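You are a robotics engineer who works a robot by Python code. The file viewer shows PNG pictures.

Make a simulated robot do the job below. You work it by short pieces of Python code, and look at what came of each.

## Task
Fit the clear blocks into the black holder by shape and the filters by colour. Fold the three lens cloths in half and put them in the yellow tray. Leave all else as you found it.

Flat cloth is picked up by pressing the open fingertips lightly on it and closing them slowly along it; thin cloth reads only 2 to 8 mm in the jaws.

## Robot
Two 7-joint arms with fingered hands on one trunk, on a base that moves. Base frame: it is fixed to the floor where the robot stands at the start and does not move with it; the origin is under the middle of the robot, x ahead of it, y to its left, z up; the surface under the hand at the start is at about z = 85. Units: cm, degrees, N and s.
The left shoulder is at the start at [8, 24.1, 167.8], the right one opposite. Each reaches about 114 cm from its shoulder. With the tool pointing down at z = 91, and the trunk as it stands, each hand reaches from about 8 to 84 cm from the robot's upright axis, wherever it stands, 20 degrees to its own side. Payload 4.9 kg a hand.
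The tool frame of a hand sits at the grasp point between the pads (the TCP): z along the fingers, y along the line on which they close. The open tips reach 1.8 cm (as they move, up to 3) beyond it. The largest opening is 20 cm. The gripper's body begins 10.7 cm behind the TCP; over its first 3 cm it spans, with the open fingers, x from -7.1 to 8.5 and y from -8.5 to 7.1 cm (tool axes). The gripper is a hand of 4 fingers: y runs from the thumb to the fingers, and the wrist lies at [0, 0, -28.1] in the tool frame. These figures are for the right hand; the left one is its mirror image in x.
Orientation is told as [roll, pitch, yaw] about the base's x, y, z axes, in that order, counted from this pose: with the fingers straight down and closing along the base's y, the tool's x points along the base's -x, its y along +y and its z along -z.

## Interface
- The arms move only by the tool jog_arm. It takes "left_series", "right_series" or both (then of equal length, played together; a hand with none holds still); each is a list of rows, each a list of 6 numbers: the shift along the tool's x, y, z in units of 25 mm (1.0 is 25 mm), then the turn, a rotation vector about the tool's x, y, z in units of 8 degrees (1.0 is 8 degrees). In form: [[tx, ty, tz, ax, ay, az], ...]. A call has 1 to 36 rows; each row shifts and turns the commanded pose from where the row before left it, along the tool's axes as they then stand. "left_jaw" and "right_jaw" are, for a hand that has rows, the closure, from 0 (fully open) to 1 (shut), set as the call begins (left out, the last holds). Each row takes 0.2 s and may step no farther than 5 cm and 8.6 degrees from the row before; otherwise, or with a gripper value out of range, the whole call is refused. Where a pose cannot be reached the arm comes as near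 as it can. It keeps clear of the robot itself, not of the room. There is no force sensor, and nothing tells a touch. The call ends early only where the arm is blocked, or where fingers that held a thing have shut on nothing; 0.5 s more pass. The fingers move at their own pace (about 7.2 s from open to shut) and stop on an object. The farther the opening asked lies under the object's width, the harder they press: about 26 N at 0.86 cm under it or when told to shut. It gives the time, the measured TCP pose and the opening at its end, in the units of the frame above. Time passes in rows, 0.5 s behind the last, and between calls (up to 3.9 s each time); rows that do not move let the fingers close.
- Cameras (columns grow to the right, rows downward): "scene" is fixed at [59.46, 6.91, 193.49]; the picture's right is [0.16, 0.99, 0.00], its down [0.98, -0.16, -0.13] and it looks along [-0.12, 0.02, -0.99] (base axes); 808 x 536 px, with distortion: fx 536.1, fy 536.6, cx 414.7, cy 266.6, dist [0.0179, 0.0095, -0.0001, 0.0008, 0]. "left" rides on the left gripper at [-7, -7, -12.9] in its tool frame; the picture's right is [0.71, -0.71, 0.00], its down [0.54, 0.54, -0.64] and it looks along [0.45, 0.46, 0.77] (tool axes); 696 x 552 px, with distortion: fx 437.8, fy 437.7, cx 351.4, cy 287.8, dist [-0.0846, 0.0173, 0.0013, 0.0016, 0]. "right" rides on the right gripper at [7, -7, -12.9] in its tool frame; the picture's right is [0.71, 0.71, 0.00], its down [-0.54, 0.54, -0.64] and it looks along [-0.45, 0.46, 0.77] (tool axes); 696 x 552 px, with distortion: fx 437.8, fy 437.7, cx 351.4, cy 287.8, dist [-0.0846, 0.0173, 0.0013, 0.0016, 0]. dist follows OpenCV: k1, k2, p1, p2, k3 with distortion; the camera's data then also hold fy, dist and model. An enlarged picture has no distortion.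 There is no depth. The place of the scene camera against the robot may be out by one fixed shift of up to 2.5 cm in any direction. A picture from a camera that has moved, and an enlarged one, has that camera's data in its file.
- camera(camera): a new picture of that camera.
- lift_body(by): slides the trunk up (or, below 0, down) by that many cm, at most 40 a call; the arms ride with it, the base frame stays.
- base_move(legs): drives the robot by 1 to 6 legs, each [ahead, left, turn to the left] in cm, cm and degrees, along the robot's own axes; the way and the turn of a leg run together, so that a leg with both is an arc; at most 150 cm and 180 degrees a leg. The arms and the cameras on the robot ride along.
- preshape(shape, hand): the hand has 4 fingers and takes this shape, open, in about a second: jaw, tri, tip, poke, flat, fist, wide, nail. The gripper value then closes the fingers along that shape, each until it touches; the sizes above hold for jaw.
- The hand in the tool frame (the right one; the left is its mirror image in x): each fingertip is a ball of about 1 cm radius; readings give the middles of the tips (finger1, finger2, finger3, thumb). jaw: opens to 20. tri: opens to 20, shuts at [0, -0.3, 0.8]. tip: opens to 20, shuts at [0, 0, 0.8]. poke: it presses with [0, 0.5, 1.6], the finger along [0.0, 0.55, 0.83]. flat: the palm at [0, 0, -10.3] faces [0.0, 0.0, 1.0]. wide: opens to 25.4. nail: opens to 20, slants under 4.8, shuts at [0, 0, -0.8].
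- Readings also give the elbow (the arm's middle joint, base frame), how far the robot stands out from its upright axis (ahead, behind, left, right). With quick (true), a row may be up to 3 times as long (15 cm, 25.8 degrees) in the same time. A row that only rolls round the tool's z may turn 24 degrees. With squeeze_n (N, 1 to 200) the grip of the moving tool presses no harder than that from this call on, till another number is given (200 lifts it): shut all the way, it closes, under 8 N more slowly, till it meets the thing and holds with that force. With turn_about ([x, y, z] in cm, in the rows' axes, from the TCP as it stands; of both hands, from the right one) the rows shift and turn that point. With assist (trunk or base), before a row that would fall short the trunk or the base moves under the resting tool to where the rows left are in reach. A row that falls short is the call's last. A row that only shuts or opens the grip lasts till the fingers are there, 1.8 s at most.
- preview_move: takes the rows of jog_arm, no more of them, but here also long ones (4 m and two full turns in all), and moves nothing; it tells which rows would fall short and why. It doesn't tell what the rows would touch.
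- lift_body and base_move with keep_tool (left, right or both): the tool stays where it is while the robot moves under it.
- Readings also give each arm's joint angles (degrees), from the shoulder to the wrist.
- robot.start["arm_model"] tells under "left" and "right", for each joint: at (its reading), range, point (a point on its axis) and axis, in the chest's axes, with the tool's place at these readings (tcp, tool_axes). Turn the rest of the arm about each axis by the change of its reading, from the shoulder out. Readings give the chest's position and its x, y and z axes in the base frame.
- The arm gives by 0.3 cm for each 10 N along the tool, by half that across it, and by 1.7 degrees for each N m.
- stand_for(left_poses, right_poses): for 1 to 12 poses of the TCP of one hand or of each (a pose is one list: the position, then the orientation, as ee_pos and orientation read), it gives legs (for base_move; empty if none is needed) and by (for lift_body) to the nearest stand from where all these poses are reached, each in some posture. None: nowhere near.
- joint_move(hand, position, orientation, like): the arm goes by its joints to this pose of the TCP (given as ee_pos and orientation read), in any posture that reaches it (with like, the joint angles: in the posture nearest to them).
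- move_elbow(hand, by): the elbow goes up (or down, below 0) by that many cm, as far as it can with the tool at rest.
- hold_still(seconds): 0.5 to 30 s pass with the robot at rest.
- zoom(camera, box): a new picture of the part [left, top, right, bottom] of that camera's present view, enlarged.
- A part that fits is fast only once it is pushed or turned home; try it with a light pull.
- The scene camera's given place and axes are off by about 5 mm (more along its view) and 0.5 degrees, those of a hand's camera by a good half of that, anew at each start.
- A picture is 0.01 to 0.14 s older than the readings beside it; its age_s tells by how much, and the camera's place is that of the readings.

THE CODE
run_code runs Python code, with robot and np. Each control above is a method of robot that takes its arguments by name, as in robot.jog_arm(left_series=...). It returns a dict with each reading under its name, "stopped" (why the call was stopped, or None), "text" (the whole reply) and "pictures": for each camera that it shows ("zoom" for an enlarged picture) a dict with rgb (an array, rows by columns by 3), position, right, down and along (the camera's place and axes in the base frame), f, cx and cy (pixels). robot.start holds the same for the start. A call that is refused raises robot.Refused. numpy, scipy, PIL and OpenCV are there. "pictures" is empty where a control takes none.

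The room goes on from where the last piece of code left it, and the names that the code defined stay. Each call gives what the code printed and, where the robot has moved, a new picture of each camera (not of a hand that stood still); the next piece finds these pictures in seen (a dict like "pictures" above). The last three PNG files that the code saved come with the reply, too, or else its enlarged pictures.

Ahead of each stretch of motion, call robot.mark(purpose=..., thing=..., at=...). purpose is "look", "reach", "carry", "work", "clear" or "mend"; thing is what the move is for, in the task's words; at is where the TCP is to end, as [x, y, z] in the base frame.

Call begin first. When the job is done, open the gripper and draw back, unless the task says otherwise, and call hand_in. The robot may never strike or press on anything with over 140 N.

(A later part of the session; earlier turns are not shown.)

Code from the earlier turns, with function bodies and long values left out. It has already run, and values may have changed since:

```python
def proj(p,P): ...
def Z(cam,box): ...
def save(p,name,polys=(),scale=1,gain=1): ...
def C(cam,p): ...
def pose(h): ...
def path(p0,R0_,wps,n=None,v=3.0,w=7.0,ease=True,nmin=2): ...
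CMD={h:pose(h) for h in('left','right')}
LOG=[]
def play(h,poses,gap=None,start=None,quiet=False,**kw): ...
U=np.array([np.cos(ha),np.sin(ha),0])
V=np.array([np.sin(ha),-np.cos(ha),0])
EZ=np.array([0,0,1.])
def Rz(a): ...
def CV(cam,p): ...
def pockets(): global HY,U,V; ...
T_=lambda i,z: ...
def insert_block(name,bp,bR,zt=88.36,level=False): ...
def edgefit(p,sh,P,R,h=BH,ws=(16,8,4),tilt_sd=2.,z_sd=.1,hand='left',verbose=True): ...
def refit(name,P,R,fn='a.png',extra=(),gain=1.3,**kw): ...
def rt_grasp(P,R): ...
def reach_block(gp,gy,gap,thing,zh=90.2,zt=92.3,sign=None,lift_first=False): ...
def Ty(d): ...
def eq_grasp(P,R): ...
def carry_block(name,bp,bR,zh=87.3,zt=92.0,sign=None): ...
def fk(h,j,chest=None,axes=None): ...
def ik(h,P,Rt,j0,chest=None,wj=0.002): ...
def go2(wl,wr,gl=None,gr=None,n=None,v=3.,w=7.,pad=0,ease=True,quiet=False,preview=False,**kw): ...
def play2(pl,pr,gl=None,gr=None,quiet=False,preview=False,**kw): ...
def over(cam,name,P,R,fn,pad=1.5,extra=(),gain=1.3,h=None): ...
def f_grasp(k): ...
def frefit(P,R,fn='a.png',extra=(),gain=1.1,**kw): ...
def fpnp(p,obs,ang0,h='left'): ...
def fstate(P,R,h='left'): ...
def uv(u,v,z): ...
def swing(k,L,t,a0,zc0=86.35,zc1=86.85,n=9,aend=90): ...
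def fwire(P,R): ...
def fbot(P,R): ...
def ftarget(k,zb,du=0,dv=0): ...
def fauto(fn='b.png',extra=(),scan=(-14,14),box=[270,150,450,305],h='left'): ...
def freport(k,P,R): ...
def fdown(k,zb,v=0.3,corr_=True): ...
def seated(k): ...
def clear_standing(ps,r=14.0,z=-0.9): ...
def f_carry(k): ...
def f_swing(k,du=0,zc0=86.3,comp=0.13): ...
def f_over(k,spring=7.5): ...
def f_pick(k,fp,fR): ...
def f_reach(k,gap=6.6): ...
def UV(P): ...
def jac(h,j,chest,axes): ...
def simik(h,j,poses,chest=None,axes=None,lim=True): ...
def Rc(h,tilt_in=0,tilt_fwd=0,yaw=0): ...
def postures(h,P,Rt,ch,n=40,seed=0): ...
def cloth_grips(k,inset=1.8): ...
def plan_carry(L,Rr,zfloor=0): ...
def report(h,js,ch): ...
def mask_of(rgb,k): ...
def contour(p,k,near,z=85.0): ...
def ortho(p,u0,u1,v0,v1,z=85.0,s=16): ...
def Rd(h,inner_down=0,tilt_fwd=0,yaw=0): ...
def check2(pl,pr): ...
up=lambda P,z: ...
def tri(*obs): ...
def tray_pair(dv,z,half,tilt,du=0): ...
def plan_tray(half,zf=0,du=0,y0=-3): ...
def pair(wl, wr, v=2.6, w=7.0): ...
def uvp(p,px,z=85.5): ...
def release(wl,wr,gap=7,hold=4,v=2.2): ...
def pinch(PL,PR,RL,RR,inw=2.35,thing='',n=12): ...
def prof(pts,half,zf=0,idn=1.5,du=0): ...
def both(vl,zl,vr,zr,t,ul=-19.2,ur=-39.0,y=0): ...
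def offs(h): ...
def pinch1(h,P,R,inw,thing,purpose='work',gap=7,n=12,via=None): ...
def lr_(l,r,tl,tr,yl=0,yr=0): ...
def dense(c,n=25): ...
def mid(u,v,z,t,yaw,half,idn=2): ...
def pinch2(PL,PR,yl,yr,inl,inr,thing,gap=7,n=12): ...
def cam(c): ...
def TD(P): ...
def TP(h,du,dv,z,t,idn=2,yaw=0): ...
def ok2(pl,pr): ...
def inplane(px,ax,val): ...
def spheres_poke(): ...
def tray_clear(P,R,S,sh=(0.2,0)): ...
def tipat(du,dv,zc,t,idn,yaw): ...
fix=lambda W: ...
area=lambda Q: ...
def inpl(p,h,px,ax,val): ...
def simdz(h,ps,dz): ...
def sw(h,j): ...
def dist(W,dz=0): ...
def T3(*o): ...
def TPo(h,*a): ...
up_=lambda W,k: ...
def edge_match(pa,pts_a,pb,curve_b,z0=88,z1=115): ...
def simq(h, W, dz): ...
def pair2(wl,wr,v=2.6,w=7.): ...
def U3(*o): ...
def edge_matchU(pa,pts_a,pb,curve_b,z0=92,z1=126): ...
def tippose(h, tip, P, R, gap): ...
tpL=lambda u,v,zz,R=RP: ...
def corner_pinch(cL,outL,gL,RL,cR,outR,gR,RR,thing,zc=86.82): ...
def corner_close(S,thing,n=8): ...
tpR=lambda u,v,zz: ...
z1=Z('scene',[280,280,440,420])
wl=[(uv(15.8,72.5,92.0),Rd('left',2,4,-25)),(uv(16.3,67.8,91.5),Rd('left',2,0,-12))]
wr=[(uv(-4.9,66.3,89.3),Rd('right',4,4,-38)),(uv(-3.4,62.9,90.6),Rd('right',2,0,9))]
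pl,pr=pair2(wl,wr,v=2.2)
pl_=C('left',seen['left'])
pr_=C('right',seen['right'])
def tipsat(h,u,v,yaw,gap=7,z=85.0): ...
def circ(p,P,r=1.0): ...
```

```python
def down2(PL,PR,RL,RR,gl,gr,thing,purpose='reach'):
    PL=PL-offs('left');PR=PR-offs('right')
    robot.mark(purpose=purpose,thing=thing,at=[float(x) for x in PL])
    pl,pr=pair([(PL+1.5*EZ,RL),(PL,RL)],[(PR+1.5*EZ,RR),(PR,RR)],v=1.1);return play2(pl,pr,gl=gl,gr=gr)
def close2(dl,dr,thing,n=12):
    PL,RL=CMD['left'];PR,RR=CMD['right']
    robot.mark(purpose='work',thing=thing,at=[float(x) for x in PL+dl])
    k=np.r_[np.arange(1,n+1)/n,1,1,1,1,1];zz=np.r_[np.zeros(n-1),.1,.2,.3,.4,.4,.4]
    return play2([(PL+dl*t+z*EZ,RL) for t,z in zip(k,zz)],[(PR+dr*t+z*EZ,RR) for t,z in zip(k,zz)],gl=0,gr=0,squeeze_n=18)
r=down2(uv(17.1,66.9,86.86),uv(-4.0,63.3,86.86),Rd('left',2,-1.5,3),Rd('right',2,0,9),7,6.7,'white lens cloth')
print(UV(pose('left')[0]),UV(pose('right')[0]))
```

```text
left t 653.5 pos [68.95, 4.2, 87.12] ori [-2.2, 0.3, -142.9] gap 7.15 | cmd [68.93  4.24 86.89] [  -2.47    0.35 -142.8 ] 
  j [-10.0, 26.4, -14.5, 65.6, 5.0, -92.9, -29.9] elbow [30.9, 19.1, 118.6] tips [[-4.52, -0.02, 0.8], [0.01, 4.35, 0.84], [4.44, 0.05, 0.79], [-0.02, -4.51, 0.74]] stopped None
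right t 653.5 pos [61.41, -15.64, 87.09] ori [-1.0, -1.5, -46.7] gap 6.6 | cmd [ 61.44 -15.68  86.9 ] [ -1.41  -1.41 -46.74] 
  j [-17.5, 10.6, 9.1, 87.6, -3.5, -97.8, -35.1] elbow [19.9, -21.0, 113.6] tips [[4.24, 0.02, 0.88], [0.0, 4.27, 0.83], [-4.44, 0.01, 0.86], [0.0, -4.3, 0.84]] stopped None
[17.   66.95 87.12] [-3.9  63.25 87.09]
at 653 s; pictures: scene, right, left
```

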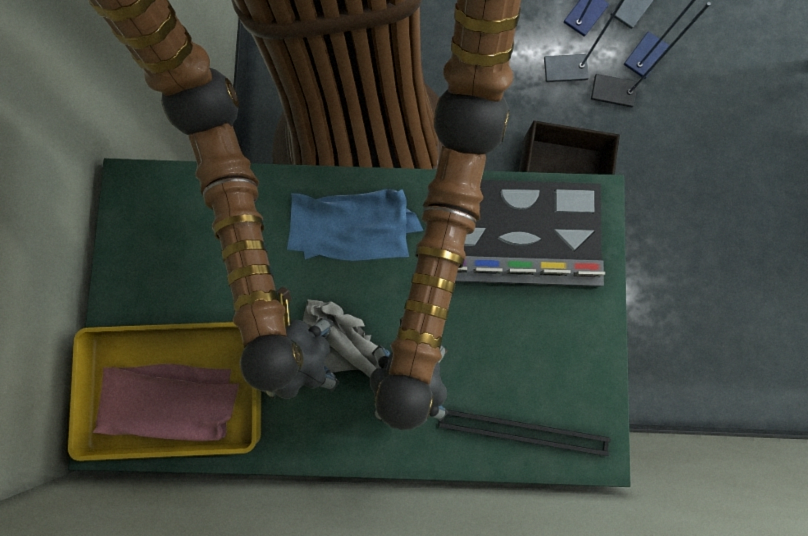

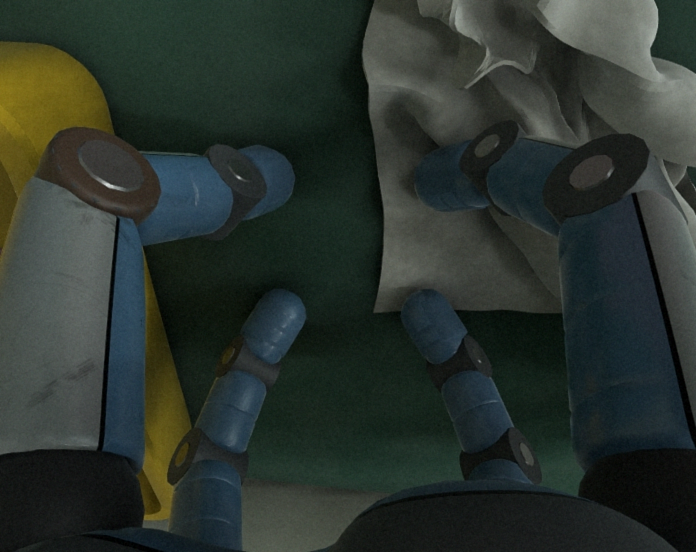

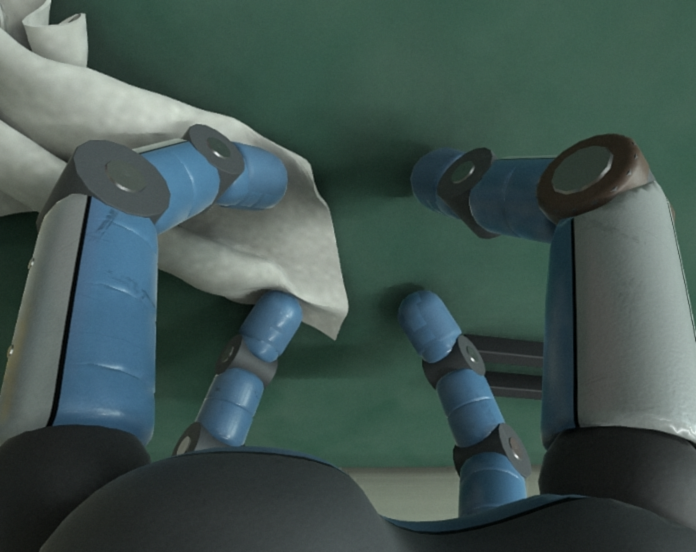

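```python
r=close2(-(Rz(3)@U)*2.3,(Rz(9)@U)*2.3,'white lens cloth')
pc={k:C(k,v) for k,v in r['pictures'].items()}
robot.mark(purpose='carry',thing='white lens cloth',at=[float(x) for x in CMD['left'][0]+4*EZ])
pl,pr=pair([(CMD['left'][0]+4*EZ,CMD['left'][1])],[(CMD['right'][0]+4*EZ,CMD['right'][1])],v=1.2);r=play2(pl,pr)
```

```text
left t 657.2 pos [68.66, 1.87, 87.47] ori [-2.4, 0.4, -143.0] gap 0.0 | cmd [68.62  1.96 87.29] [  -2.47    0.35 -142.8 ] 
  j [-12.0, 27.2, -14.9, 65.0, 5.2, -93.2, -27.6] elbow [31.2, 18.2, 118.9] tips [[-0.72, 0.13, 1.25], [-0.05, 1.34, 1.05], [0.73, 0.16, 1.24], [-0.02, -0.95, 1.13]] stopped None
right t 657.2 pos [61.5, -13.33, 87.36] ori [-1.2, -1.4, -46.7] gap 0.0 | cmd [ 61.51 -13.38  87.3 ] [ -1.41  -1.41 -46.74] 
  j [-19.0, 11.4, 8.0, 87.0, -3.5, -98.3, -32.6] elbow [20.4, -20.4, 113.8] tips [[0.83, 0.6, 1.12], [-0.02, 1.9, 0.23], [-0.58, 0.63, 1.1], [0.0, -0.61, 1.18]] stopped None
left t 658.9 pos [68.56, 1.9, 91.33] ori [-2.5, 0.3, -142.9] gap 0.0 | cmd [68.62  1.96 91.29] [  -2.47    0.35 -142.8 ] 
  j [-11.6, 27.0, -14.8, 70.8, 5.2, -98.8, -27.5] elbow [31.1, 18.4, 118.8] tips [[-0.96, 0.18, 1.02], [-0.05, 1.47, 1.04], [1.03, 0.24, 0.99], [0.0, -0.97, 1.01]] stopped None
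right t 658.9 pos [61.46, -13.28, 91.31] ori [-1.2, -1.5, -46.7] gap 0.0 | cmd [ 61.51 -13.38  91.3 ] [ -1.41  -1.41 -46.74] 
  j [-18.9, 11.7, 7.8, 92.1, -3.6, -103.7, -32.7] elbow [20.6, -20.3, 113.9] tips [[0.83, 0.6, 1.12], [-0.02, 1.9, 0.23], [-0.58, 0.63, 1.1], [0.0, -0.61, 1.18]] stopped None
at 659 s; pictures: scene, right, left
```

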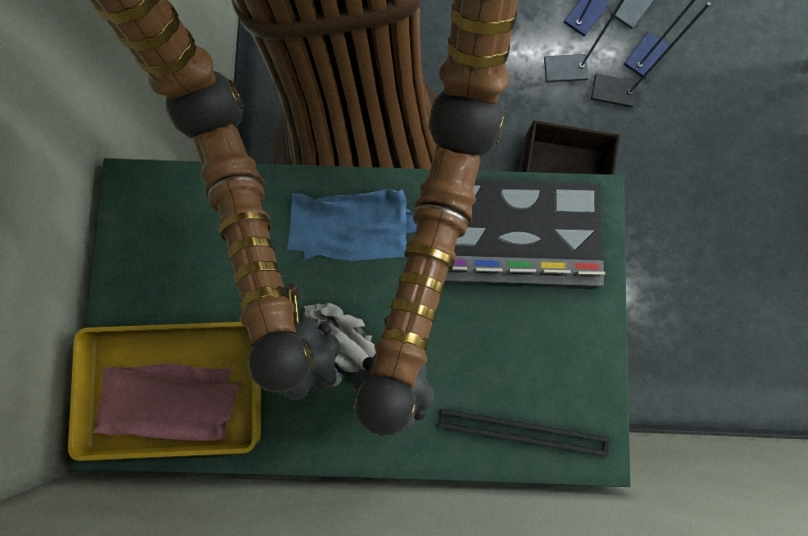

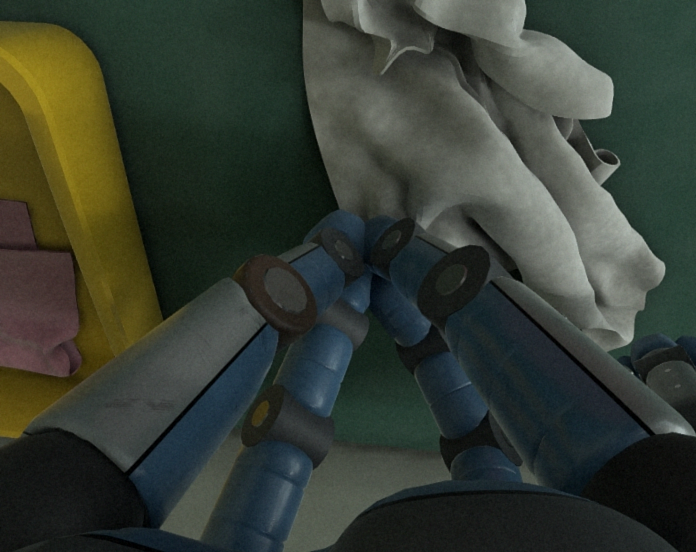

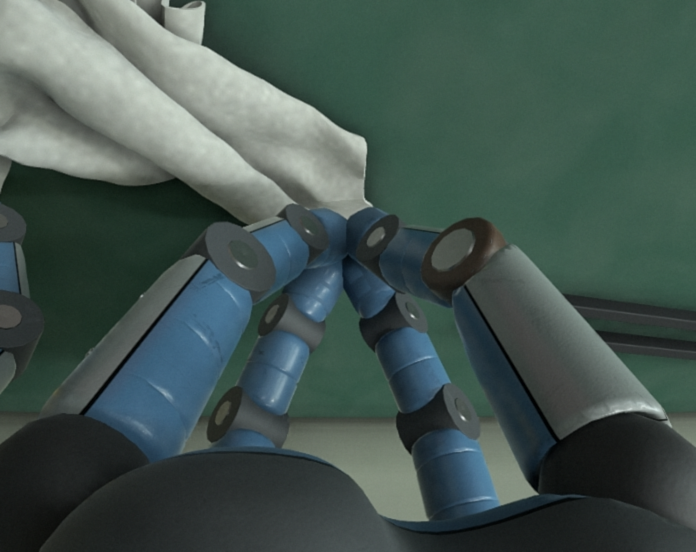

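```python
a=mid(6.3,63.5,97,5,-6,9.2);b=mid(6,61.5,106,14,0,9.9);c=mid(6,60.5,113.5,22,3,10.1)
pl,pr=pair([a[0],b[0],c[0]],[a[1],b[1],c[1]],v=1.8)
if ok2(pl,pr):
    robot.mark(purpose='carry',thing='white lens cloth',at=[float(x) for x in c[0][0]])
    r=play2(pl,pr)
```

```text
left t 662.7 pos [61.92, 4.53, 113.59] ori [14.4, 16.3, -140.1] gap 0.44 | cmd [ 61.92   4.6  113.5 ] [  14.64   16.72 -140.21] 
  j [-8.5, 14.1, -17.5, 120.1, -4.7, -113.4, -28.7] elbow [22.3, 20.8, 114.4] tips [[-1.1, 0.21, 0.85], [-0.13, 1.47, 0.81], [1.01, 0.21, 0.76], [0.08, -1.1, 0.69]] stopped None
right t 662.7 pos [59.15, -15.44, 113.54] ori [14.7, -16.8, -55.4] gap 0.0 | cmd [ 59.19 -15.41 113.5 ] [ 14.64 -16.72 -55.31] 
  j [-19.9, 7.6, 5.0, 128.1, -12.2, -115.2, -29.0] elbow [17.6, -20.9, 113.1] tips [[0.83, 0.6, 1.12], [-0.02, 1.9, 0.23], [-0.58, 0.63, 1.1], [0.0, -0.61, 1.18]] stopped None
at 663 s; pictures: scene, right, left
```

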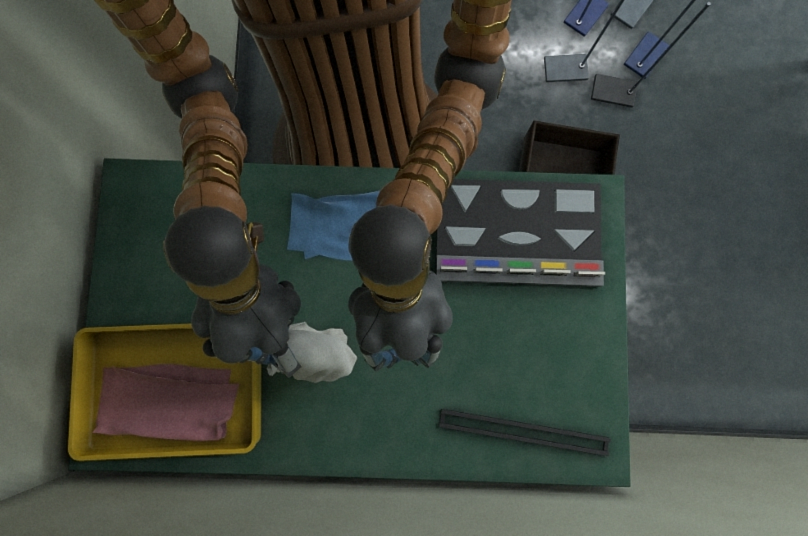

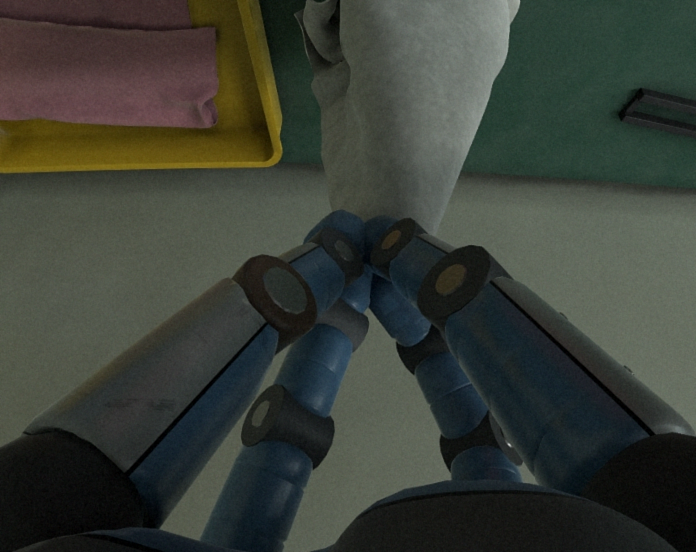

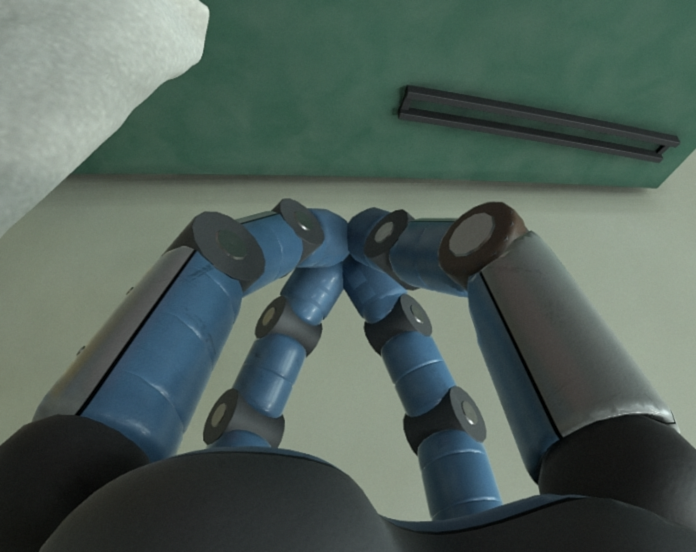

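```python
last=None
for e in LOG:
    if e.get('t',0)<230: continue
    row=[]
    for h in('left','right'):
        g=e.get(h+'_finger_gap');tp=e.get(h+'_fingertips')
        if g is None or tp is None: row.append('-');continue
        if g<1.2:
            tp=np.array(tp);row.append(f"{h[0]} g{g:.2f} x13 {abs(tp[0,0]-tp[2,0]):.2f} y2t {tp[1,1]-tp[3,1]:.2f} z2 {tp[1,2]:.2f} Z{e[h+'_ee_pos'][2]:.0f}")
        else: row.append('-')
    if row!=['-','-']: print(round(e['t']),' | '.join(row),'STOP' if e.get('stopped') else '')
z1=Z('scene',[240,290,400,410]);save(z1,'z1.png',gain=1.2)
```

```text
251 l g0.00 x13 1.63 y2t 2.10 z2 1.29 Z87 | r g0.00 x13 1.99 y2t 1.87 z2 0.97 Z87 
253 l g0.00 x13 2.12 y2t 2.29 z2 1.03 Z90 | r g0.00 x13 1.99 y2t 1.87 z2 0.97 Z90 
262 l g0.04 x13 2.34 y2t 2.96 z2 0.69 Z87 | r g0.53 x13 4.44 y2t 2.65 z2 0.83 Z87 
264 l g0.00 x13 1.94 y2t 2.29 z2 0.47 Z92 | r g0.42 x13 2.67 y2t 1.79 z2 0.60 Z92 
266 l g0.00 x13 1.94 y2t 2.29 z2 0.47 Z103 | r g0.40 x13 2.67 y2t 1.79 z2 0.60 Z103 
274 l g0.00 x13 2.04 y2t 2.29 z2 0.47 Z101 | r g0.40 x13 2.67 y2t 1.79 z2 0.60 Z101 
277 l g0.00 x13 2.04 y2t 2.29 z2 0.47 Z89 | r g0.40 x13 2.67 y2t 1.79 z2 0.60 Z89 
281 l g0.00 x13 2.04 y2t 2.29 z2 0.47 Z100 | r g0.40 x13 2.67 y2t 1.79 z2 0.60 Z100 
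285 l g0.00 x13 2.04 y2t 2.29 z2 0.47 Z89 | r g0.40 x13 2.67 y2t 1.79 z2 0.60 Z89 
288 l g0.00 x13 2.04 y2t 2.29 z2 0.47 Z88 | r g0.40 x13 2.67 y2t 1.79 z2 0.60 Z88 
299 l g0.00 x13 1.81 y2t 2.29 z2 1.28 Z88 | r g0.00 x13 2.59 y2t 1.62 z2 0.93 Z87 
303 l g0.00 x13 1.78 y2t 2.30 z2 1.38 Z88 | r g0.00 x13 2.54 y2t 1.47 z2 0.77 Z88 
306 - | r g0.00 x13 2.54 y2t 1.47 z2 0.77 Z89 
308 - | r g0.00 x13 2.54 y2t 1.47 z2 0.77 Z89 
312 l g0.00 x13 1.71 y2t 1.97 z2 1.26 Z87 | r g0.00 x13 2.54 y2t 1.47 z2 0.77 Z89 
314 l g0.00 x13 2.22 y2t 2.11 z2 1.15 Z93 | r g0.00 x13 2.54 y2t 1.47 z2 0.77 Z93 
317 - | r g0.00 x13 2.54 y2t 1.47 z2 0.77 Z93 
321 l g0.40 x13 2.10 y2t 3.14 z2 0.58 Z87 | r g0.00 x13 2.54 y2t 1.47 z2 0.77 Z93 
324 l g0.42 x13 2.12 y2t 3.10 z2 0.59 Z100 | r g0.00 x13 2.45 y2t 1.47 z2 0.77 Z100 
328 l g0.42 x13 2.12 y2t 3.04 z2 0.50 Z90 | r g0.00 x13 2.45 y2t 1.40 z2 0.77 Z90 
335 l g0.44 x13 2.07 y2t 3.04 z2 0.50 Z88 | r g0.00 x13 2.45 y2t 1.40 z2 0.77 Z91 
338 - | r g0.00 x13 2.40 y2t 1.40 z2 0.77 Z92 
341 - | r g0.00 x13 2.40 y2t 1.40 z2 0.77 Z92 
343 l g0.37 x13 2.13 y2t 1.45 z2 0.09 Z87 | r g0.00 x13 2.40 y2t 1.40 z2 0.77 Z92 
345 l g0.00 x13 2.49 y2t 2.60 z2 0.85 Z90 | r g0.00 x13 2.40 y2t 1.40 z2 0.77 Z90 STOP
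346 - | r g0.00 x13 2.40 y2t 1.40 z2 0.77 Z90 
349 - | r g0.00 x13 2.40 y2t 1.40 z2 0.77 Z89 
352 - | r g0.00 x13 2.40 y2t 1.40 z2 0.77 Z88 
354 - | r g0.00 x13 2.40 y2t 1.40 z2 0.77 Z88 
358 l g0.00 x13 2.11 y2t 1.53 z2 0.65 Z87 | r g0.00 x13 2.40 y2t 1.40 z2 0.77 Z88 
360 l g0.00 x13 2.32 y2t 1.48 z2 0.65 Z93 | r g0.00 x13 2.40 y2t 1.40 z2 0.77 Z91 
363 l g0.00 x13 2.32 y2t 1.55 z2 0.65 Z109 | r g0.00 x13 2.32 y2t 1.40 z2 0.77 Z101 
368 - | r g0.00 x13 2.32 y2t 1.40 z2 0.77 Z101 
372 l g0.00 x13 2.15 y2t 2.58 z2 0.88 Z87 | r g0.00 x13 2.32 y2t 1.40 z2 0.77 Z101 
376 l g0.00 x13 2.15 y2t 2.58 z2 0.88 Z105 | r g0.00 x13 2.32 y2t 1.40 z2 0.77 Z104 
380 l g0.00 x13 2.11 y2t 2.58 z2 0.88 Z95 | r g0.00 x13 2.33 y2t 1.40 z2 0.77 Z97 
387 l g0.00 x13 2.11 y2t 2.58 z2 0.88 Z88 | r g0.00 x13 2.36 y2t 1.40 z2 0.77 Z88 
408 l g0.33 x13 3.11 y2t 3.67 z2 0.72 Z87 | r g0.00 x13 2.65 y2t 1.46 z2 0.84 Z87 
410 l g0.00 x13 1.66 y2t 2.44 z2 0.38 Z87 | r g0.00 x13 2.61 y2t 1.35 z2 0.84 Z87 STOP
412 l g0.00 x13 1.66 y2t 2.44 z2 0.38 Z92 | r g0.00 x13 2.61 y2t 1.35 z2 0.84 Z92 
415 l g0.00 x13 1.66 y2t 2.44 z2 0.38 Z105 | r g0.00 x13 2.61 y2t 1.35 z2 0.84 Z104 
420 l g0.00 x13 1.66 y2t 2.44 z2 0.38 Z88 | r g0.00 x13 2.61 y2t 1.36 z2 0.89 Z88 
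437 l g0.00 x13 1.98 y2t 1.80 z2 0.20 Z87 | r g0.13 x13 2.85 y2t 1.80 z2 0.92 Z87 
439 l g0.00 x13 2.28 y2t 2.63 z2 0.91 Z96 | r g0.11 x13 2.85 y2t 1.80 z2 0.92 Z96 
442 - | r g0.11 x13 2.85 y2t 1.80 z2 0.92 Z96 
446 l g0.00 x13 1.85 y2t 2.21 z2 0.81 Z87 | r g0.11 x13 2.85 y2t 1.80 z2 0.92 Z96 
448 l g0.00 x13 2.01 y2t 2.21 z2 0.81 Z96 | r g0.11 x13 2.85 y2t 1.80 z2 0.92 Z96 
451 l g0.00 x13 2.01 y2t 2.26 z2 0.85 Z111 | r g0.11 x13 2.85 y2t 1.80 z2 0.92 Z111 
458 l g0.00 x13 1.99 y2t 2.26 z2 0.85 Z114 | r g0.11 x13 2.85 y2t 1.80 z2 0.92 Z114 
462 l g0.00 x13 1.99 y2t 2.26 z2 0.85 Z104 | r g0.11 x13 2.85 y2t 1.80 z2 0.92 Z107 
466 l g0.00 x13 1.99 y2t 2.26 z2 0.85 Z97 | r g0.11 x13 2.85 y2t 1.80 z2 0.92 Z98 
468 l g0.00 x13 1.94 y2t 2.26 z2 0.85 Z91 | r g0.11 x13 2.85 y2t 1.80 z2 0.92 Z91 
472 l g0.00 x13 1.94 y2t 2.26 z2 0.85 Z94 | r g0.11 x13 2.78 y2t 1.80 z2 0.92 Z96 
475 l g0.00 x13 1.94 y2t 2.26 z2 0.85 Z90 | r g0.11 x13 2.78 y2t 1.80 z2 0.92 Z89 
476 l g0.00 x13 1.94 y2t 2.26 z2 0.85 Z89 | r g0.11 x13 2.78 y2t 1.80 z2 0.92 Z88 
488 l g0.00 x13 6.78 y2t 3.34 z2 -3.97 Z95 | - 
490 l g0.00 x13 6.78 y2t 3.34 z2 -3.97 Z100 | - 
507 l g0.00 x13 2.37 y2t 1.51 z2 1.16 Z88 | r g0.18 x13 2.63 y2t 2.34 z2 0.97 Z88 
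509 l g0.00 x13 2.33 y2t 1.41 z2 1.16 Z92 | r g0.18 x13 2.63 y2t 2.34 z2 0.97 Z91 
511 - | r g0.18 x13 2.63 y2t 2.34 z2 0.97 Z91 
514 - | r g0.18 x13 2.63 y2t 2.34 z2 0.97 Z91 
518 l g0.00 x13 2.28 y2t 2.31 z2 1.14 Z88 | r g0.18 x13 2.63 y2t 2.34 z2 0.97 Z91 
520 l g0.00 x13 2.28 y2t 2.31 z2 1.14 Z92 | r g0.18 x13 2.63 y2t 2.34 z2 0.97 Z91 
528 l g0.00 x13 2.35 y2t 2.31 z2 1.14 Z94 | r g0.15 x13 2.63 y2t 2.38 z2 0.97 Z94 
532 l g0.00 x13 2.18 y2t 2.44 z2 1.26 Z89 | r g0.02 x13 2.69 y2t 2.48 z2 1.04 Z88 
541 - | r g0.00 x13 2.28 y2t 1.45 z2 1.23 Z88 
544 - | r g0.00 x13 2.56 y2t 1.84 z2 0.97 Z97 
553 l g0.00 x13 1.38 y2t 2.70 z2 1.38 Z88 | r g0.04 x13 2.71 y2t 2.24 z2 0.91 Z88 
555 l g0.00 x13 1.38 y2t 2.70 z2 1.38 Z93 | r g0.07 x13 2.71 y2t 2.24 z2 0.91 Z93 
560 l g0.00 x13 1.88 y2t 2.48 z2 1.08 Z106 | r g0.07 x13 2.58 y2t 2.31 z2 0.87 Z106 
575 - | r g0.07 x13 2.43 y2t 2.24 z2 0.79 Z124 
583 - | r g0.07 x13 2.43 y2t 2.24 z2 0.79 Z124 
585 - | r g0.07 x13 2.43 y2t 2.24 z2 0.79 Z124 
588 - | r g0.07 x13 2.43 y2t 2.24 z2 0.79 Z124 
594 - | r g0.07 x13 2.43 y2t 2.24 z2 0.79 Z110 
602 - | r g0.04 x13 2.24 y2t 2.17 z2 0.79 Z92 
608 - | r g0.04 x13 2.24 y2t 2.10 z2 0.82 Z88 
638 l g0.20 x13 1.41 y2t 2.27 z2 0.46 Z87 | - 
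639 l g0.18 x13 1.41 y2t 2.27 z2 0.46 Z90 | r g0.00 x13 1.08 y2t 2.61 z2 1.22 Z90 STOP
642 l g0.18 x13 1.41 y2t 2.27 z2 0.46 Z90 | - 
644 l g0.18 x13 1.41 y2t 2.27 z2 0.46 Z93 | - 
649 l g0.00 x13 2.01 y2t 2.41 z2 0.95 Z92 | - STOP
657 l g0.00 x13 1.45 y2t 2.29 z2 1.05 Z87 | r g0.00 x13 1.41 y2t 2.51 z2 0.23 Z87 
659 l g0.00 x13 1.99 y2t 2.44 z2 1.04 Z91 | r g0.00 x13 1.41 y2t 2.51 z2 0.23 Z91 
663 l g0.44 x13 2.11 y2t 2.57 z2 0.81 Z114 | r g0.00 x13 1.41 y2t 2.51 z2 0.23 Z114
at 666 s; pictures: z1.png
```

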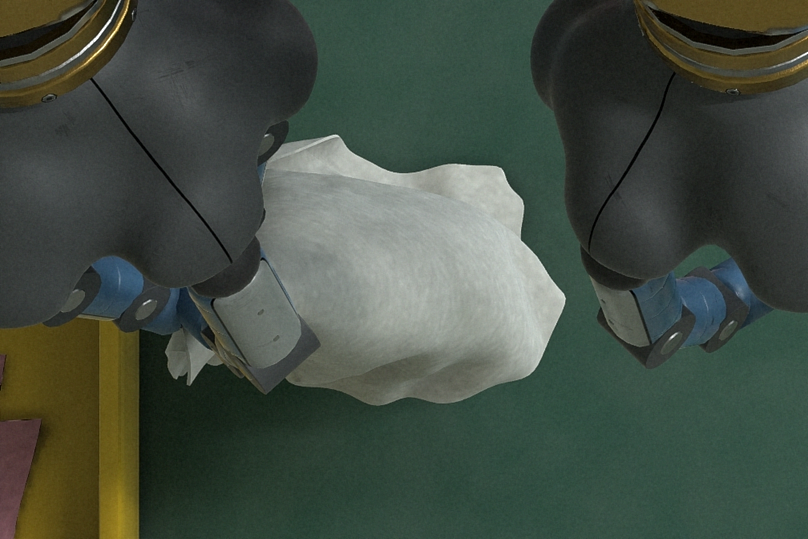

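```python
pl_=cam('left');pr_=cam('right');ps=cam('scene')
zl=Z('left',[0,0,300,240]);save(zl,'zl.png')
zr=Z('right',[240,0,600,280]);save(zr,'zr.png',gain=1.4)
z1c=C('scene',z1)
print(U3((z1c,565,298),(pl_,208,10)),U3((z1c,565,298),(pl_,198,58)),U3((z1c,533,375),(pl_,198,58)))
print(U3((z1c,565,298),(pr_,520,5)),U3((z1c,533,375),(pr_,505,62)))
```

```text
([6.7, 62.7, 90.9], 3.9) ([7.2, 62.4, 96.9], 0.2) ([5.6, 65.8, 91.9], 2.2)
([6.5, 62.7, 91.0], 2.0) ([5.8, 65.6, 93.5], 2.4)
at 669 s; pictures: zl.png, zr.png
```

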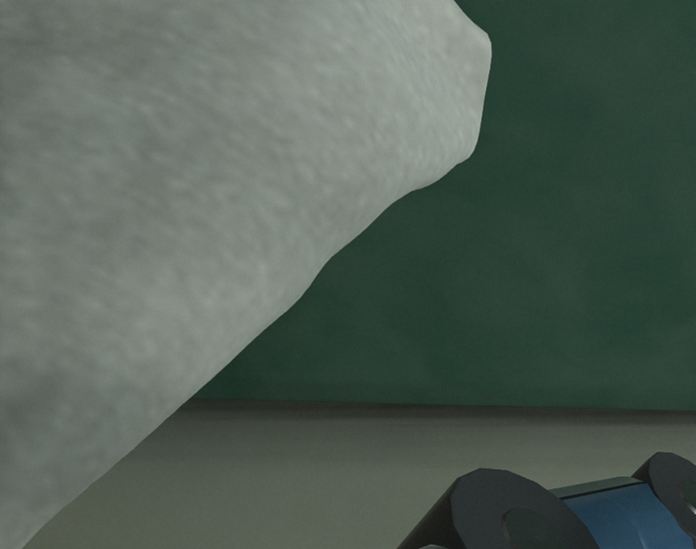

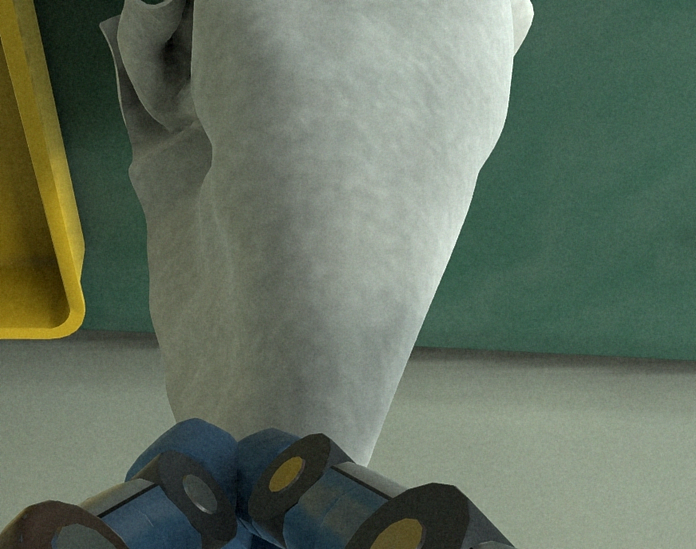

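```python
wl=[(uv(26,60,111),Rd('left',4,20,0)),(uv(32,61,106),Rd('left',0,12,-10)),(uv(32,62.5,103),Rd('left',-4,8,-15))]
wr=[(uv(2,58.5,116),Rd('right',2,25,3)),(uv(8.5,57,115.5),Rd('right',2,24,3)),(uv(8.5,62,109),Rd('right',2,18,3))]
pl,pr=pair(wl,wr,v=2.0)
if ok2(pl,pr):
    robot.mark(purpose='mend',thing='white lens cloth',at=[float(x) for x in wr[-1][0]])
    r=play2(pl,pr,gl=7)
```

```text
left t 675.5 pos [67.33, 19.67, 103.05] ori [8.3, 2.7, -160.7] gap 7.08 | cmd [ 67.38  19.77 103.  ] [   8.48    2.84 -160.83] 
  j [6.3, 18.3, -9.4, 99.5, 10.3, -111.3, -63.9] elbow [25.8, 25.5, 115.7] tips [[-4.46, 0.07, 0.79], [-0.04, 4.53, 0.79], [4.54, 0.0, 0.84], [0.02, -4.56, 0.83]] stopped None
right t 675.5 pos [62.49, -3.19, 108.96] ori [11.9, -14.1, -54.5] gap 0.0 | cmd [ 62.5   -3.23 109.  ] [ 11.6  -14.   -54.51] 
  j [-51.8, 16.2, 29.5, 112.1, -19.8, -109.6, -24.1] elbow [19.5, -12.7, 114.9] tips [[0.83, 0.6, 1.12], [-0.02, 1.9, 0.23], [-0.58, 0.63, 1.1], [0.0, -0.61, 1.18]] stopped None
at 676 s; pictures: scene, right, left
```

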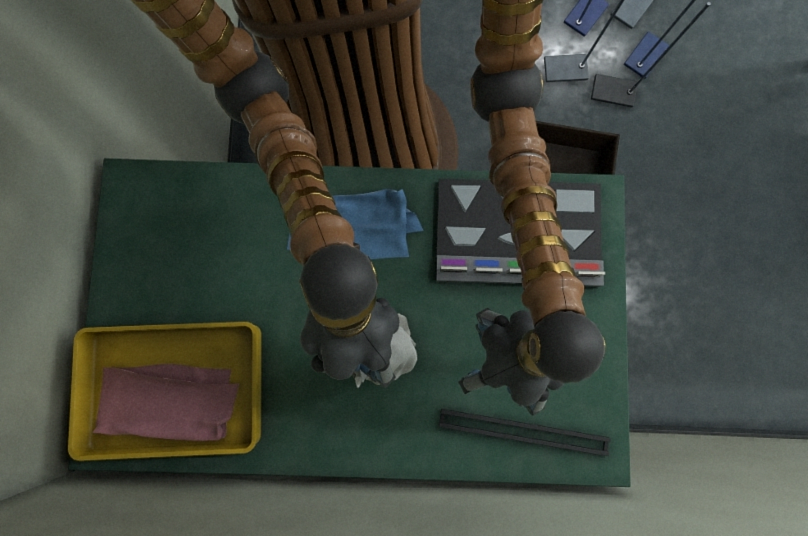

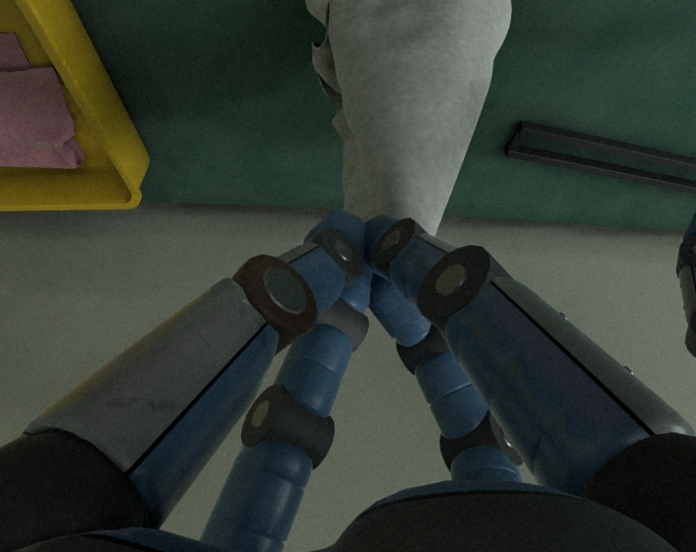

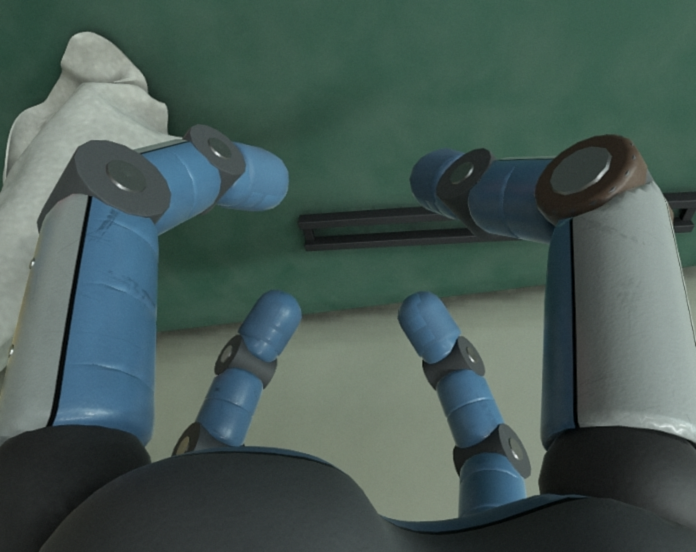

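```python
z1=Z('scene',[330,295,450,405]);save(z1,'z1.png',gain=1.2)
zl=Z('left',[0,10,260,220]);save(zl,'zl.png')
zr=Z('right',[270,0,560,230]);save(zr,'zr.png',gain=1.4)
```

```text
at 676 s; pictures: z1.png, zl.png, zr.png
```

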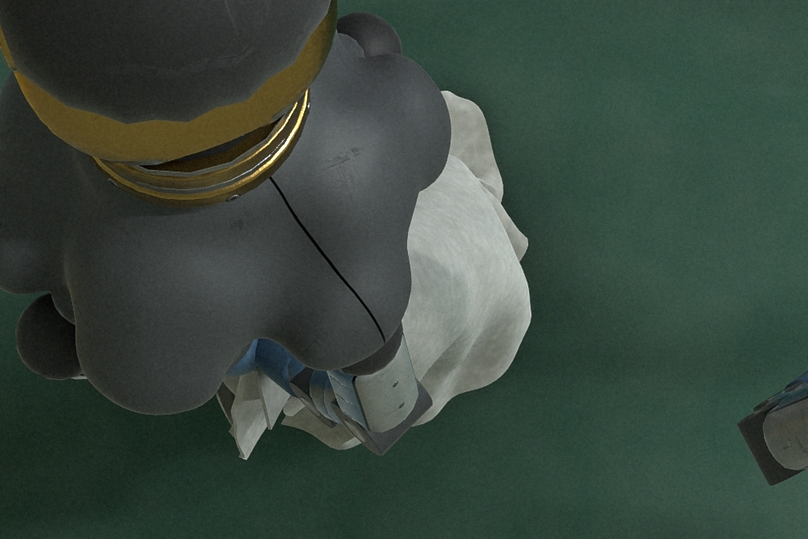

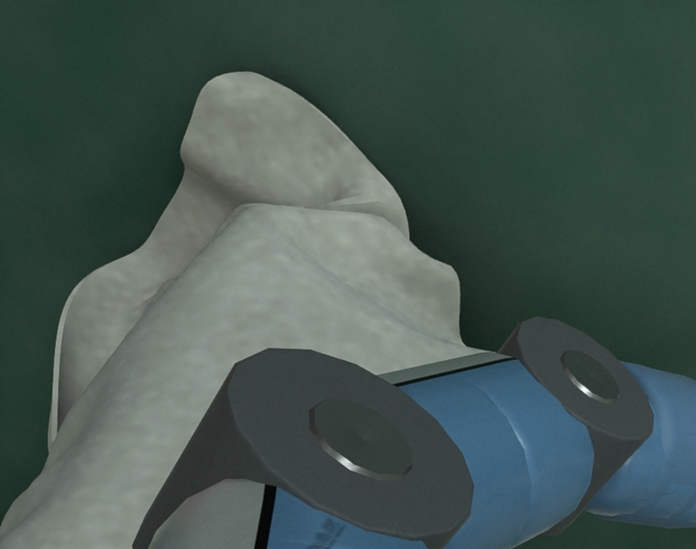

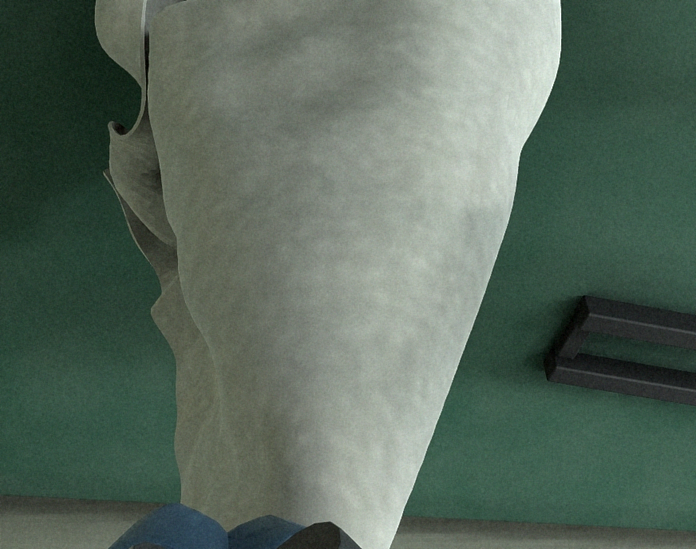

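```python
wl=[(uv(31,62.5,102.3),Rd('left',-2,6,-28)),(uv(29,63,101),Rd('left',0,4,-42)),(uv(26,63.5,99.5),Rd('left',2,2,-52))]
wr=[(uv(10.5,63.5,106.3),Rd('right',2,15,20)),(uv(7,59,101),Rd('right',2,10,28)),(uv(2,54.5,95.5),Rd('right',2,5,32))]
pl,pr=pair(wl,wr,v=1.5)
check2(pl,pr)
if ok2(pl,pr):
    robot.mark(purpose='mend',thing='white lens cloth',at=[float(x) for x in wr[-1][0]])
    r=play2(pl,pr)
```

```text
left j3 -20..-10 j4min 92 j6min -111 j7 -92..-66 elbowU 29..30 elbow r min 37 zmin 116 wristU min 26
right j3 29..30 j4min 105 j6min -109 j7 -48..-27 elbowU -18..-8 elbow r min 24 zmin 112 wristU min 1
left t 680.7 pos [67.22, 13.57, 99.55] ori [0.1, 2.9, 162.4] gap 7.08 | cmd [67.24 13.69 99.5 ] [  0.     2.83 162.27] 
  j [5.2, 20.1, -19.7, 93.1, 7.4, -108.9, -91.6] elbow [27.0, 24.5, 116.2] tips [[-4.46, 0.07, 0.79], [-0.04, 4.53, 0.79], [4.54, 0.0, 0.84], [0.02, -4.56, 0.83]] stopped None
right t 680.7 pos [53.88, -8.15, 95.52] ori [2.2, -5.1, -23.9] gap 0.0 | cmd [53.91 -8.21 95.5 ] [  2.13  -4.95 -23.94] 
  j [-48.8, 2.2, 29.4, 109.6, -3.2, -106.2, -47.7] elbow [13.1, -21.3, 112.3] tips [[0.83, 0.6, 1.12], [-0.02, 1.9, 0.23], [-0.58, 0.63, 1.1], [0.0, -0.61, 1.18]] stopped None
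at 681 s; pictures: scene, right, left
```

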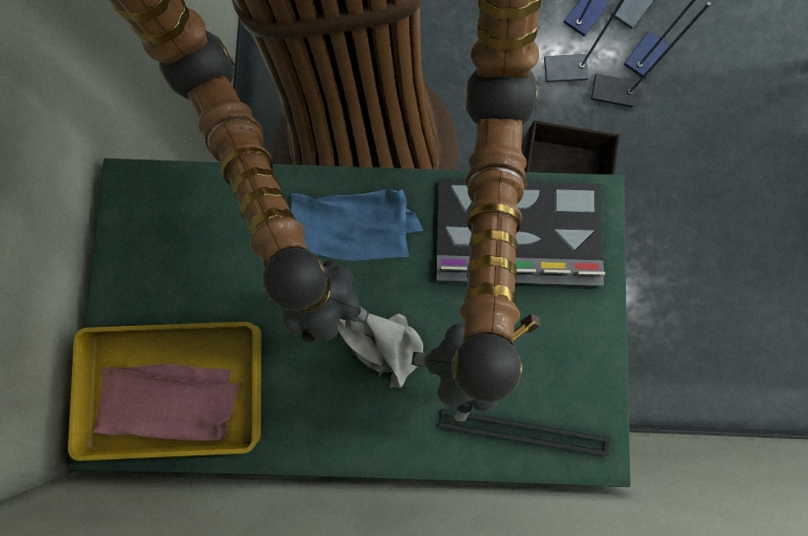

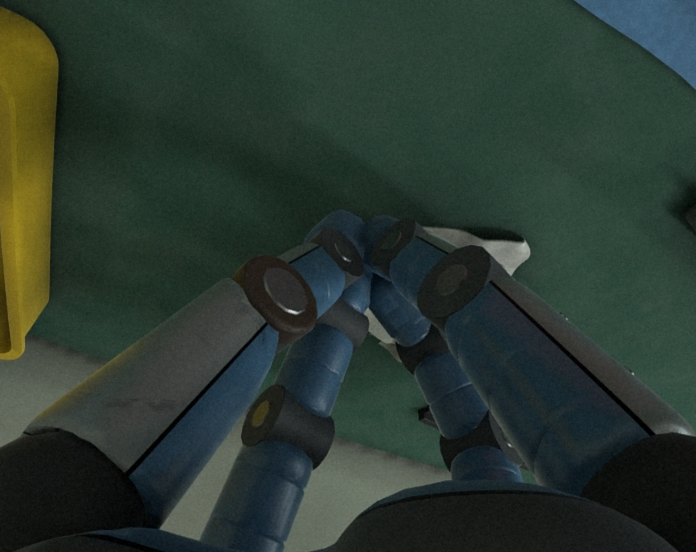

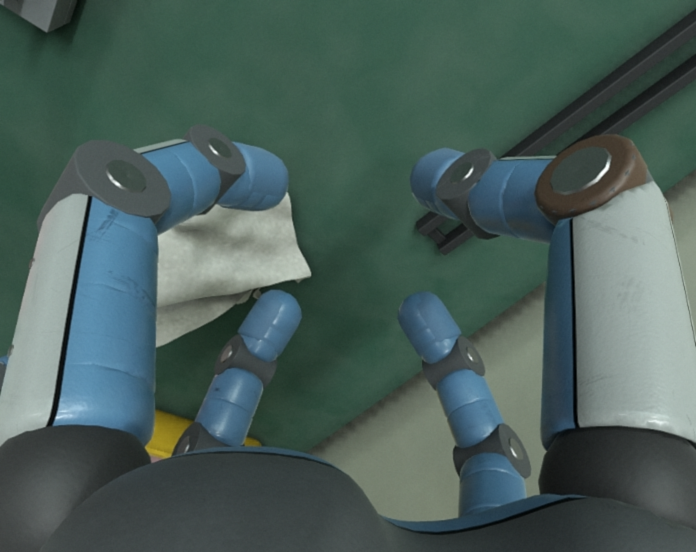

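```python
z1=Z('scene',[325,295,445,400]);save(z1,'z1.png',gain=1.3);z1c=C('scene',z1)
zl=Z('left',[140,180,360,360]);save(zl,'zl.png');zlc=C('left',zl)
pl_=C('left',seen['left'])
```

```text
at 681 s; pictures: z1.png, zl.png
```

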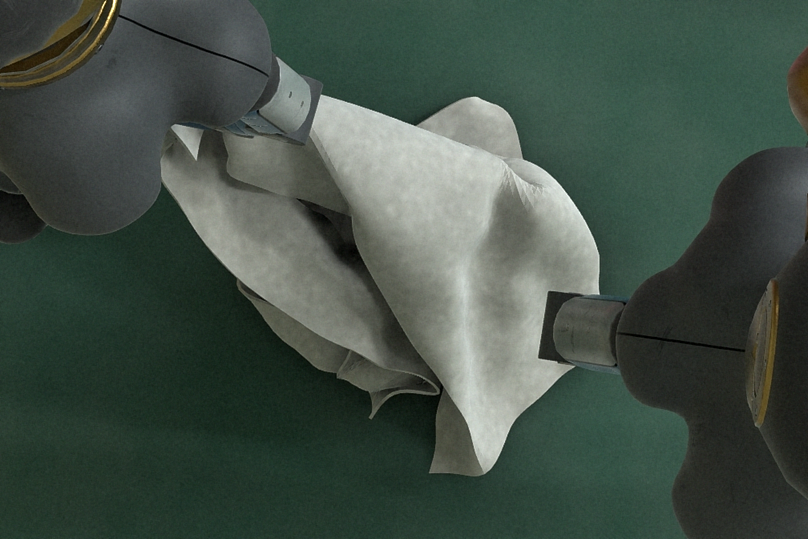

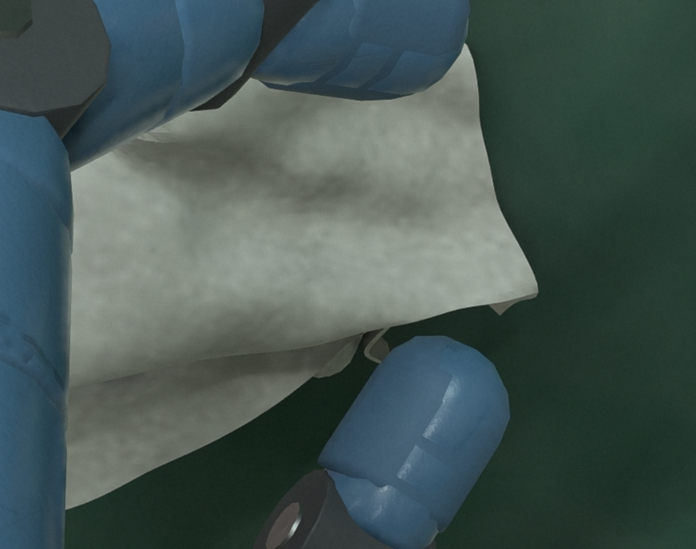

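```python
print('BL',U3((z1c,430,473),(zlc,501,315)))
print('ridge end',U3((z1c,484,474),(zlc,537,293)))
for a in[(515,420),(545,392),(572,368)]:
    best=None
    for b in [(537,293),(525,258),(510,228),(497,200),(489,165),(482,130),(479,95),(475,65),(467,45)]:
        X,e=U3((z1c,*a),(zlc,*b))
        if best is None or e<best[1]: best=(X,e,b)
    print('left edge',a,best)
for a in[(440,388),(410,340),(380,290),(355,240),(350,210)]:
    best=None
    for t in np.linspace(0,1,60):
        pts=np.array([(490,304),(390,327),(300,348),(200,362),(100,379),(72,386)],float);s_=np.linspace(0,1,len(pts));b=(np.interp(t,s_,pts[:,0]),np.interp(t,s_,pts[:,1]))
        X,e=U3((z1c,*a),(zlc,*b))
        if best is None or e<best[1]: best=(X,e,np.round(b))
    print('bottom edge',a,best)
for px in [(372,418),(437,392),(340,375),(238,283),(475,97),(600,270),(520,160),(465,300)]: print(px,uvp(z1c,px,86))
```

```text
BL ([13.0, 68.7, 85.0], 0.7)
ridge end ([15.1, 68.5, 86.2], 0.0)
left edge (515, 420) ([16.2, 66.5, 84.9], 1.8, (497, 200))
left edge (545, 392) ([17.3, 65.5, 85.5], 1.5, (489, 165))
left edge (572, 368) ([18.3, 64.5, 84.4], 1.1, (479, 95))
bottom edge (440, 388) ([13.4, 65.3, 88.1], 1.2, array([388., 327.]))
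bottom edge (410, 340) ([12.2, 63.5, 89.0], 1.7, array([297., 348.]))
bottom edge (380, 290) ([11.1, 61.7, 89.7], 0.2, array([195., 363.]))
bottom edge (355, 240) ([10.1, 59.8, 90.7], 0.2, array([ 93., 381.]))
bottom edge (350, 210) ([10.0, 59.1, 91.0], 16.4, array([ 72., 386.]))
(372, 418) [10.74 66.6 ]
(437, 392) [13.18 65.54]
(340, 375) [ 9.45 65.02]
(238, 283) [ 5.39 61.68]
(475, 97) [14.22 54.27]
(600, 270) [19.26 60.74]
(520, 160) [16.04 56.64]
(465, 300) [14.12 62.04]
at 681 s; pictures: none, as the robot has not moved
```

```python
W=(uv(18.5,64.8,91.3),Rd('left',2,-1,-27))
ps_=path(*CMD['left'],[(uv(20.5,64.5,95.5),Rd('left',2,0,-36)),W],v=2.2)
robot.mark(purpose='reach',thing='white lens cloth',at=[float(x) for x in W[0]])
r=play('left',ps_,gap=6.6)
pl_=C('left',r['pictures']['left'])
save(pl_,'l.png',[circ(pl_,P) for P in tipsat('left',18.5,64.8,-27,6.6,86.0)],scale=2)
```

```text
left t 682.8 pos [67.07, 5.99, 91.36] ori [-2.2, 0.5, -172.6] gap 6.75 | cmd [67.11  6.07 91.3 ] [  -2.12    0.71 -172.79] 
  j [-5.5, 22.3, -18.2, 78.1, 4.6, -99.8, -59.5] elbow [28.3, 20.9, 117.0] tips [[-4.25, 0.02, 0.77], [0.02, 4.21, 0.82], [4.29, -0.01, 0.69], [0.02, -4.31, 0.79]] stopped None
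Traceback (most recent call last):
  File "code315", line 5, in <module>
    pl_=C('left',r['pictures']['left'])
                 ~~~~~~~~~~~~~^^^^^^^^
KeyError: 'left'
at 683 s; pictures: scene, left
```

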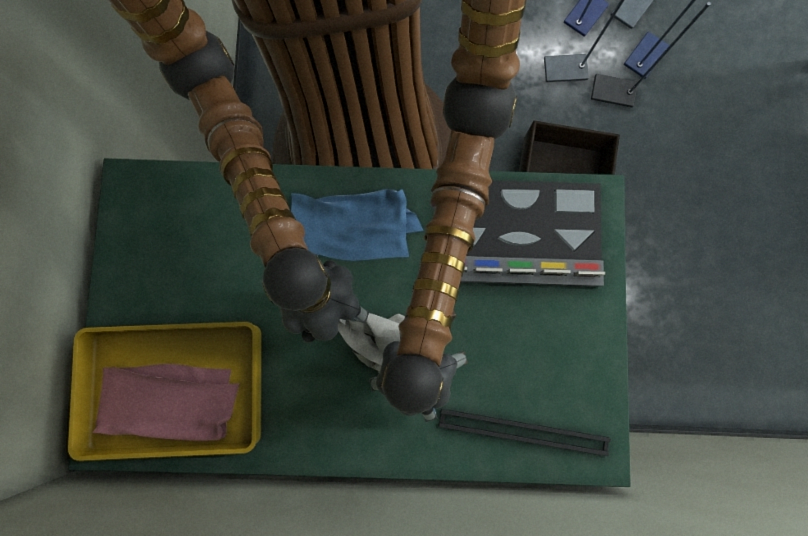

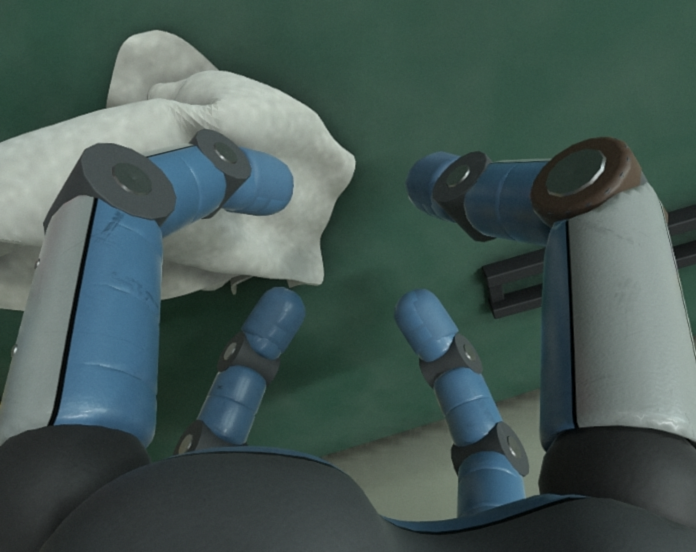

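```python
pl_=C('left',seen['left'])
save(pl_,'l.png',[circ(pl_,P) for P in tipsat('left',18.5,64.8,-27,6.6,85.0)]+[circ(pl_,P,.4) for P in tipsat('left',18.5,64.8,-27,6.6,87.3)],scale=2)
for a,b in [((484,474),(320,285)),((515,420),(321,237)),((600,270),(316,112)),((572,368),(340,197)),((598,330),(355,160)),((430,473),(290,285)),((372,418),(234,294))]: print(a,b,U3((z1c,*a),(pl_,*b)))
for px in [(321,237),(340,197),(355,160),(330,137),(316,112),(270,87),(222,70)]: print(px,uvp(pl_,px,85),uvp(pl_,px,86))
```

```text
(484, 474) (320, 285) ([15.0, 68.5, 86.1], 2.4)
(515, 420) (321, 237) ([16.1, 66.5, 84.8], 2.0)
(600, 270) (316, 112) ([19.2, 60.7, 84.8], 3.1)
(572, 368) (340, 197) ([18.3, 64.5, 85.6], 0.9)
(598, 330) (355, 160) ([19.5, 63.1, 85.3], 5.2)
(430, 473) (290, 285) ([12.9, 68.6, 84.7], 2.5)
(372, 418) (234, 294) ([10.7, 66.5, 86.5], 1.5)
(321, 237) [16.1  66.35] [16.43 65.81]
(340, 197) [18.09 64.74] [18.31 64.29]
(355, 160) [19.63 63.35] [19.77 62.97]
(330, 137) [19.11 61.82] [19.28 61.51]
(316, 112) [19.1  60.53] [19.28 60.28]
(270, 87) [17.88 58.66] [18.12 58.51]
(222, 70) [16.48 57.11] [16.79 57.04]
at 683 s; pictures: l.png
```

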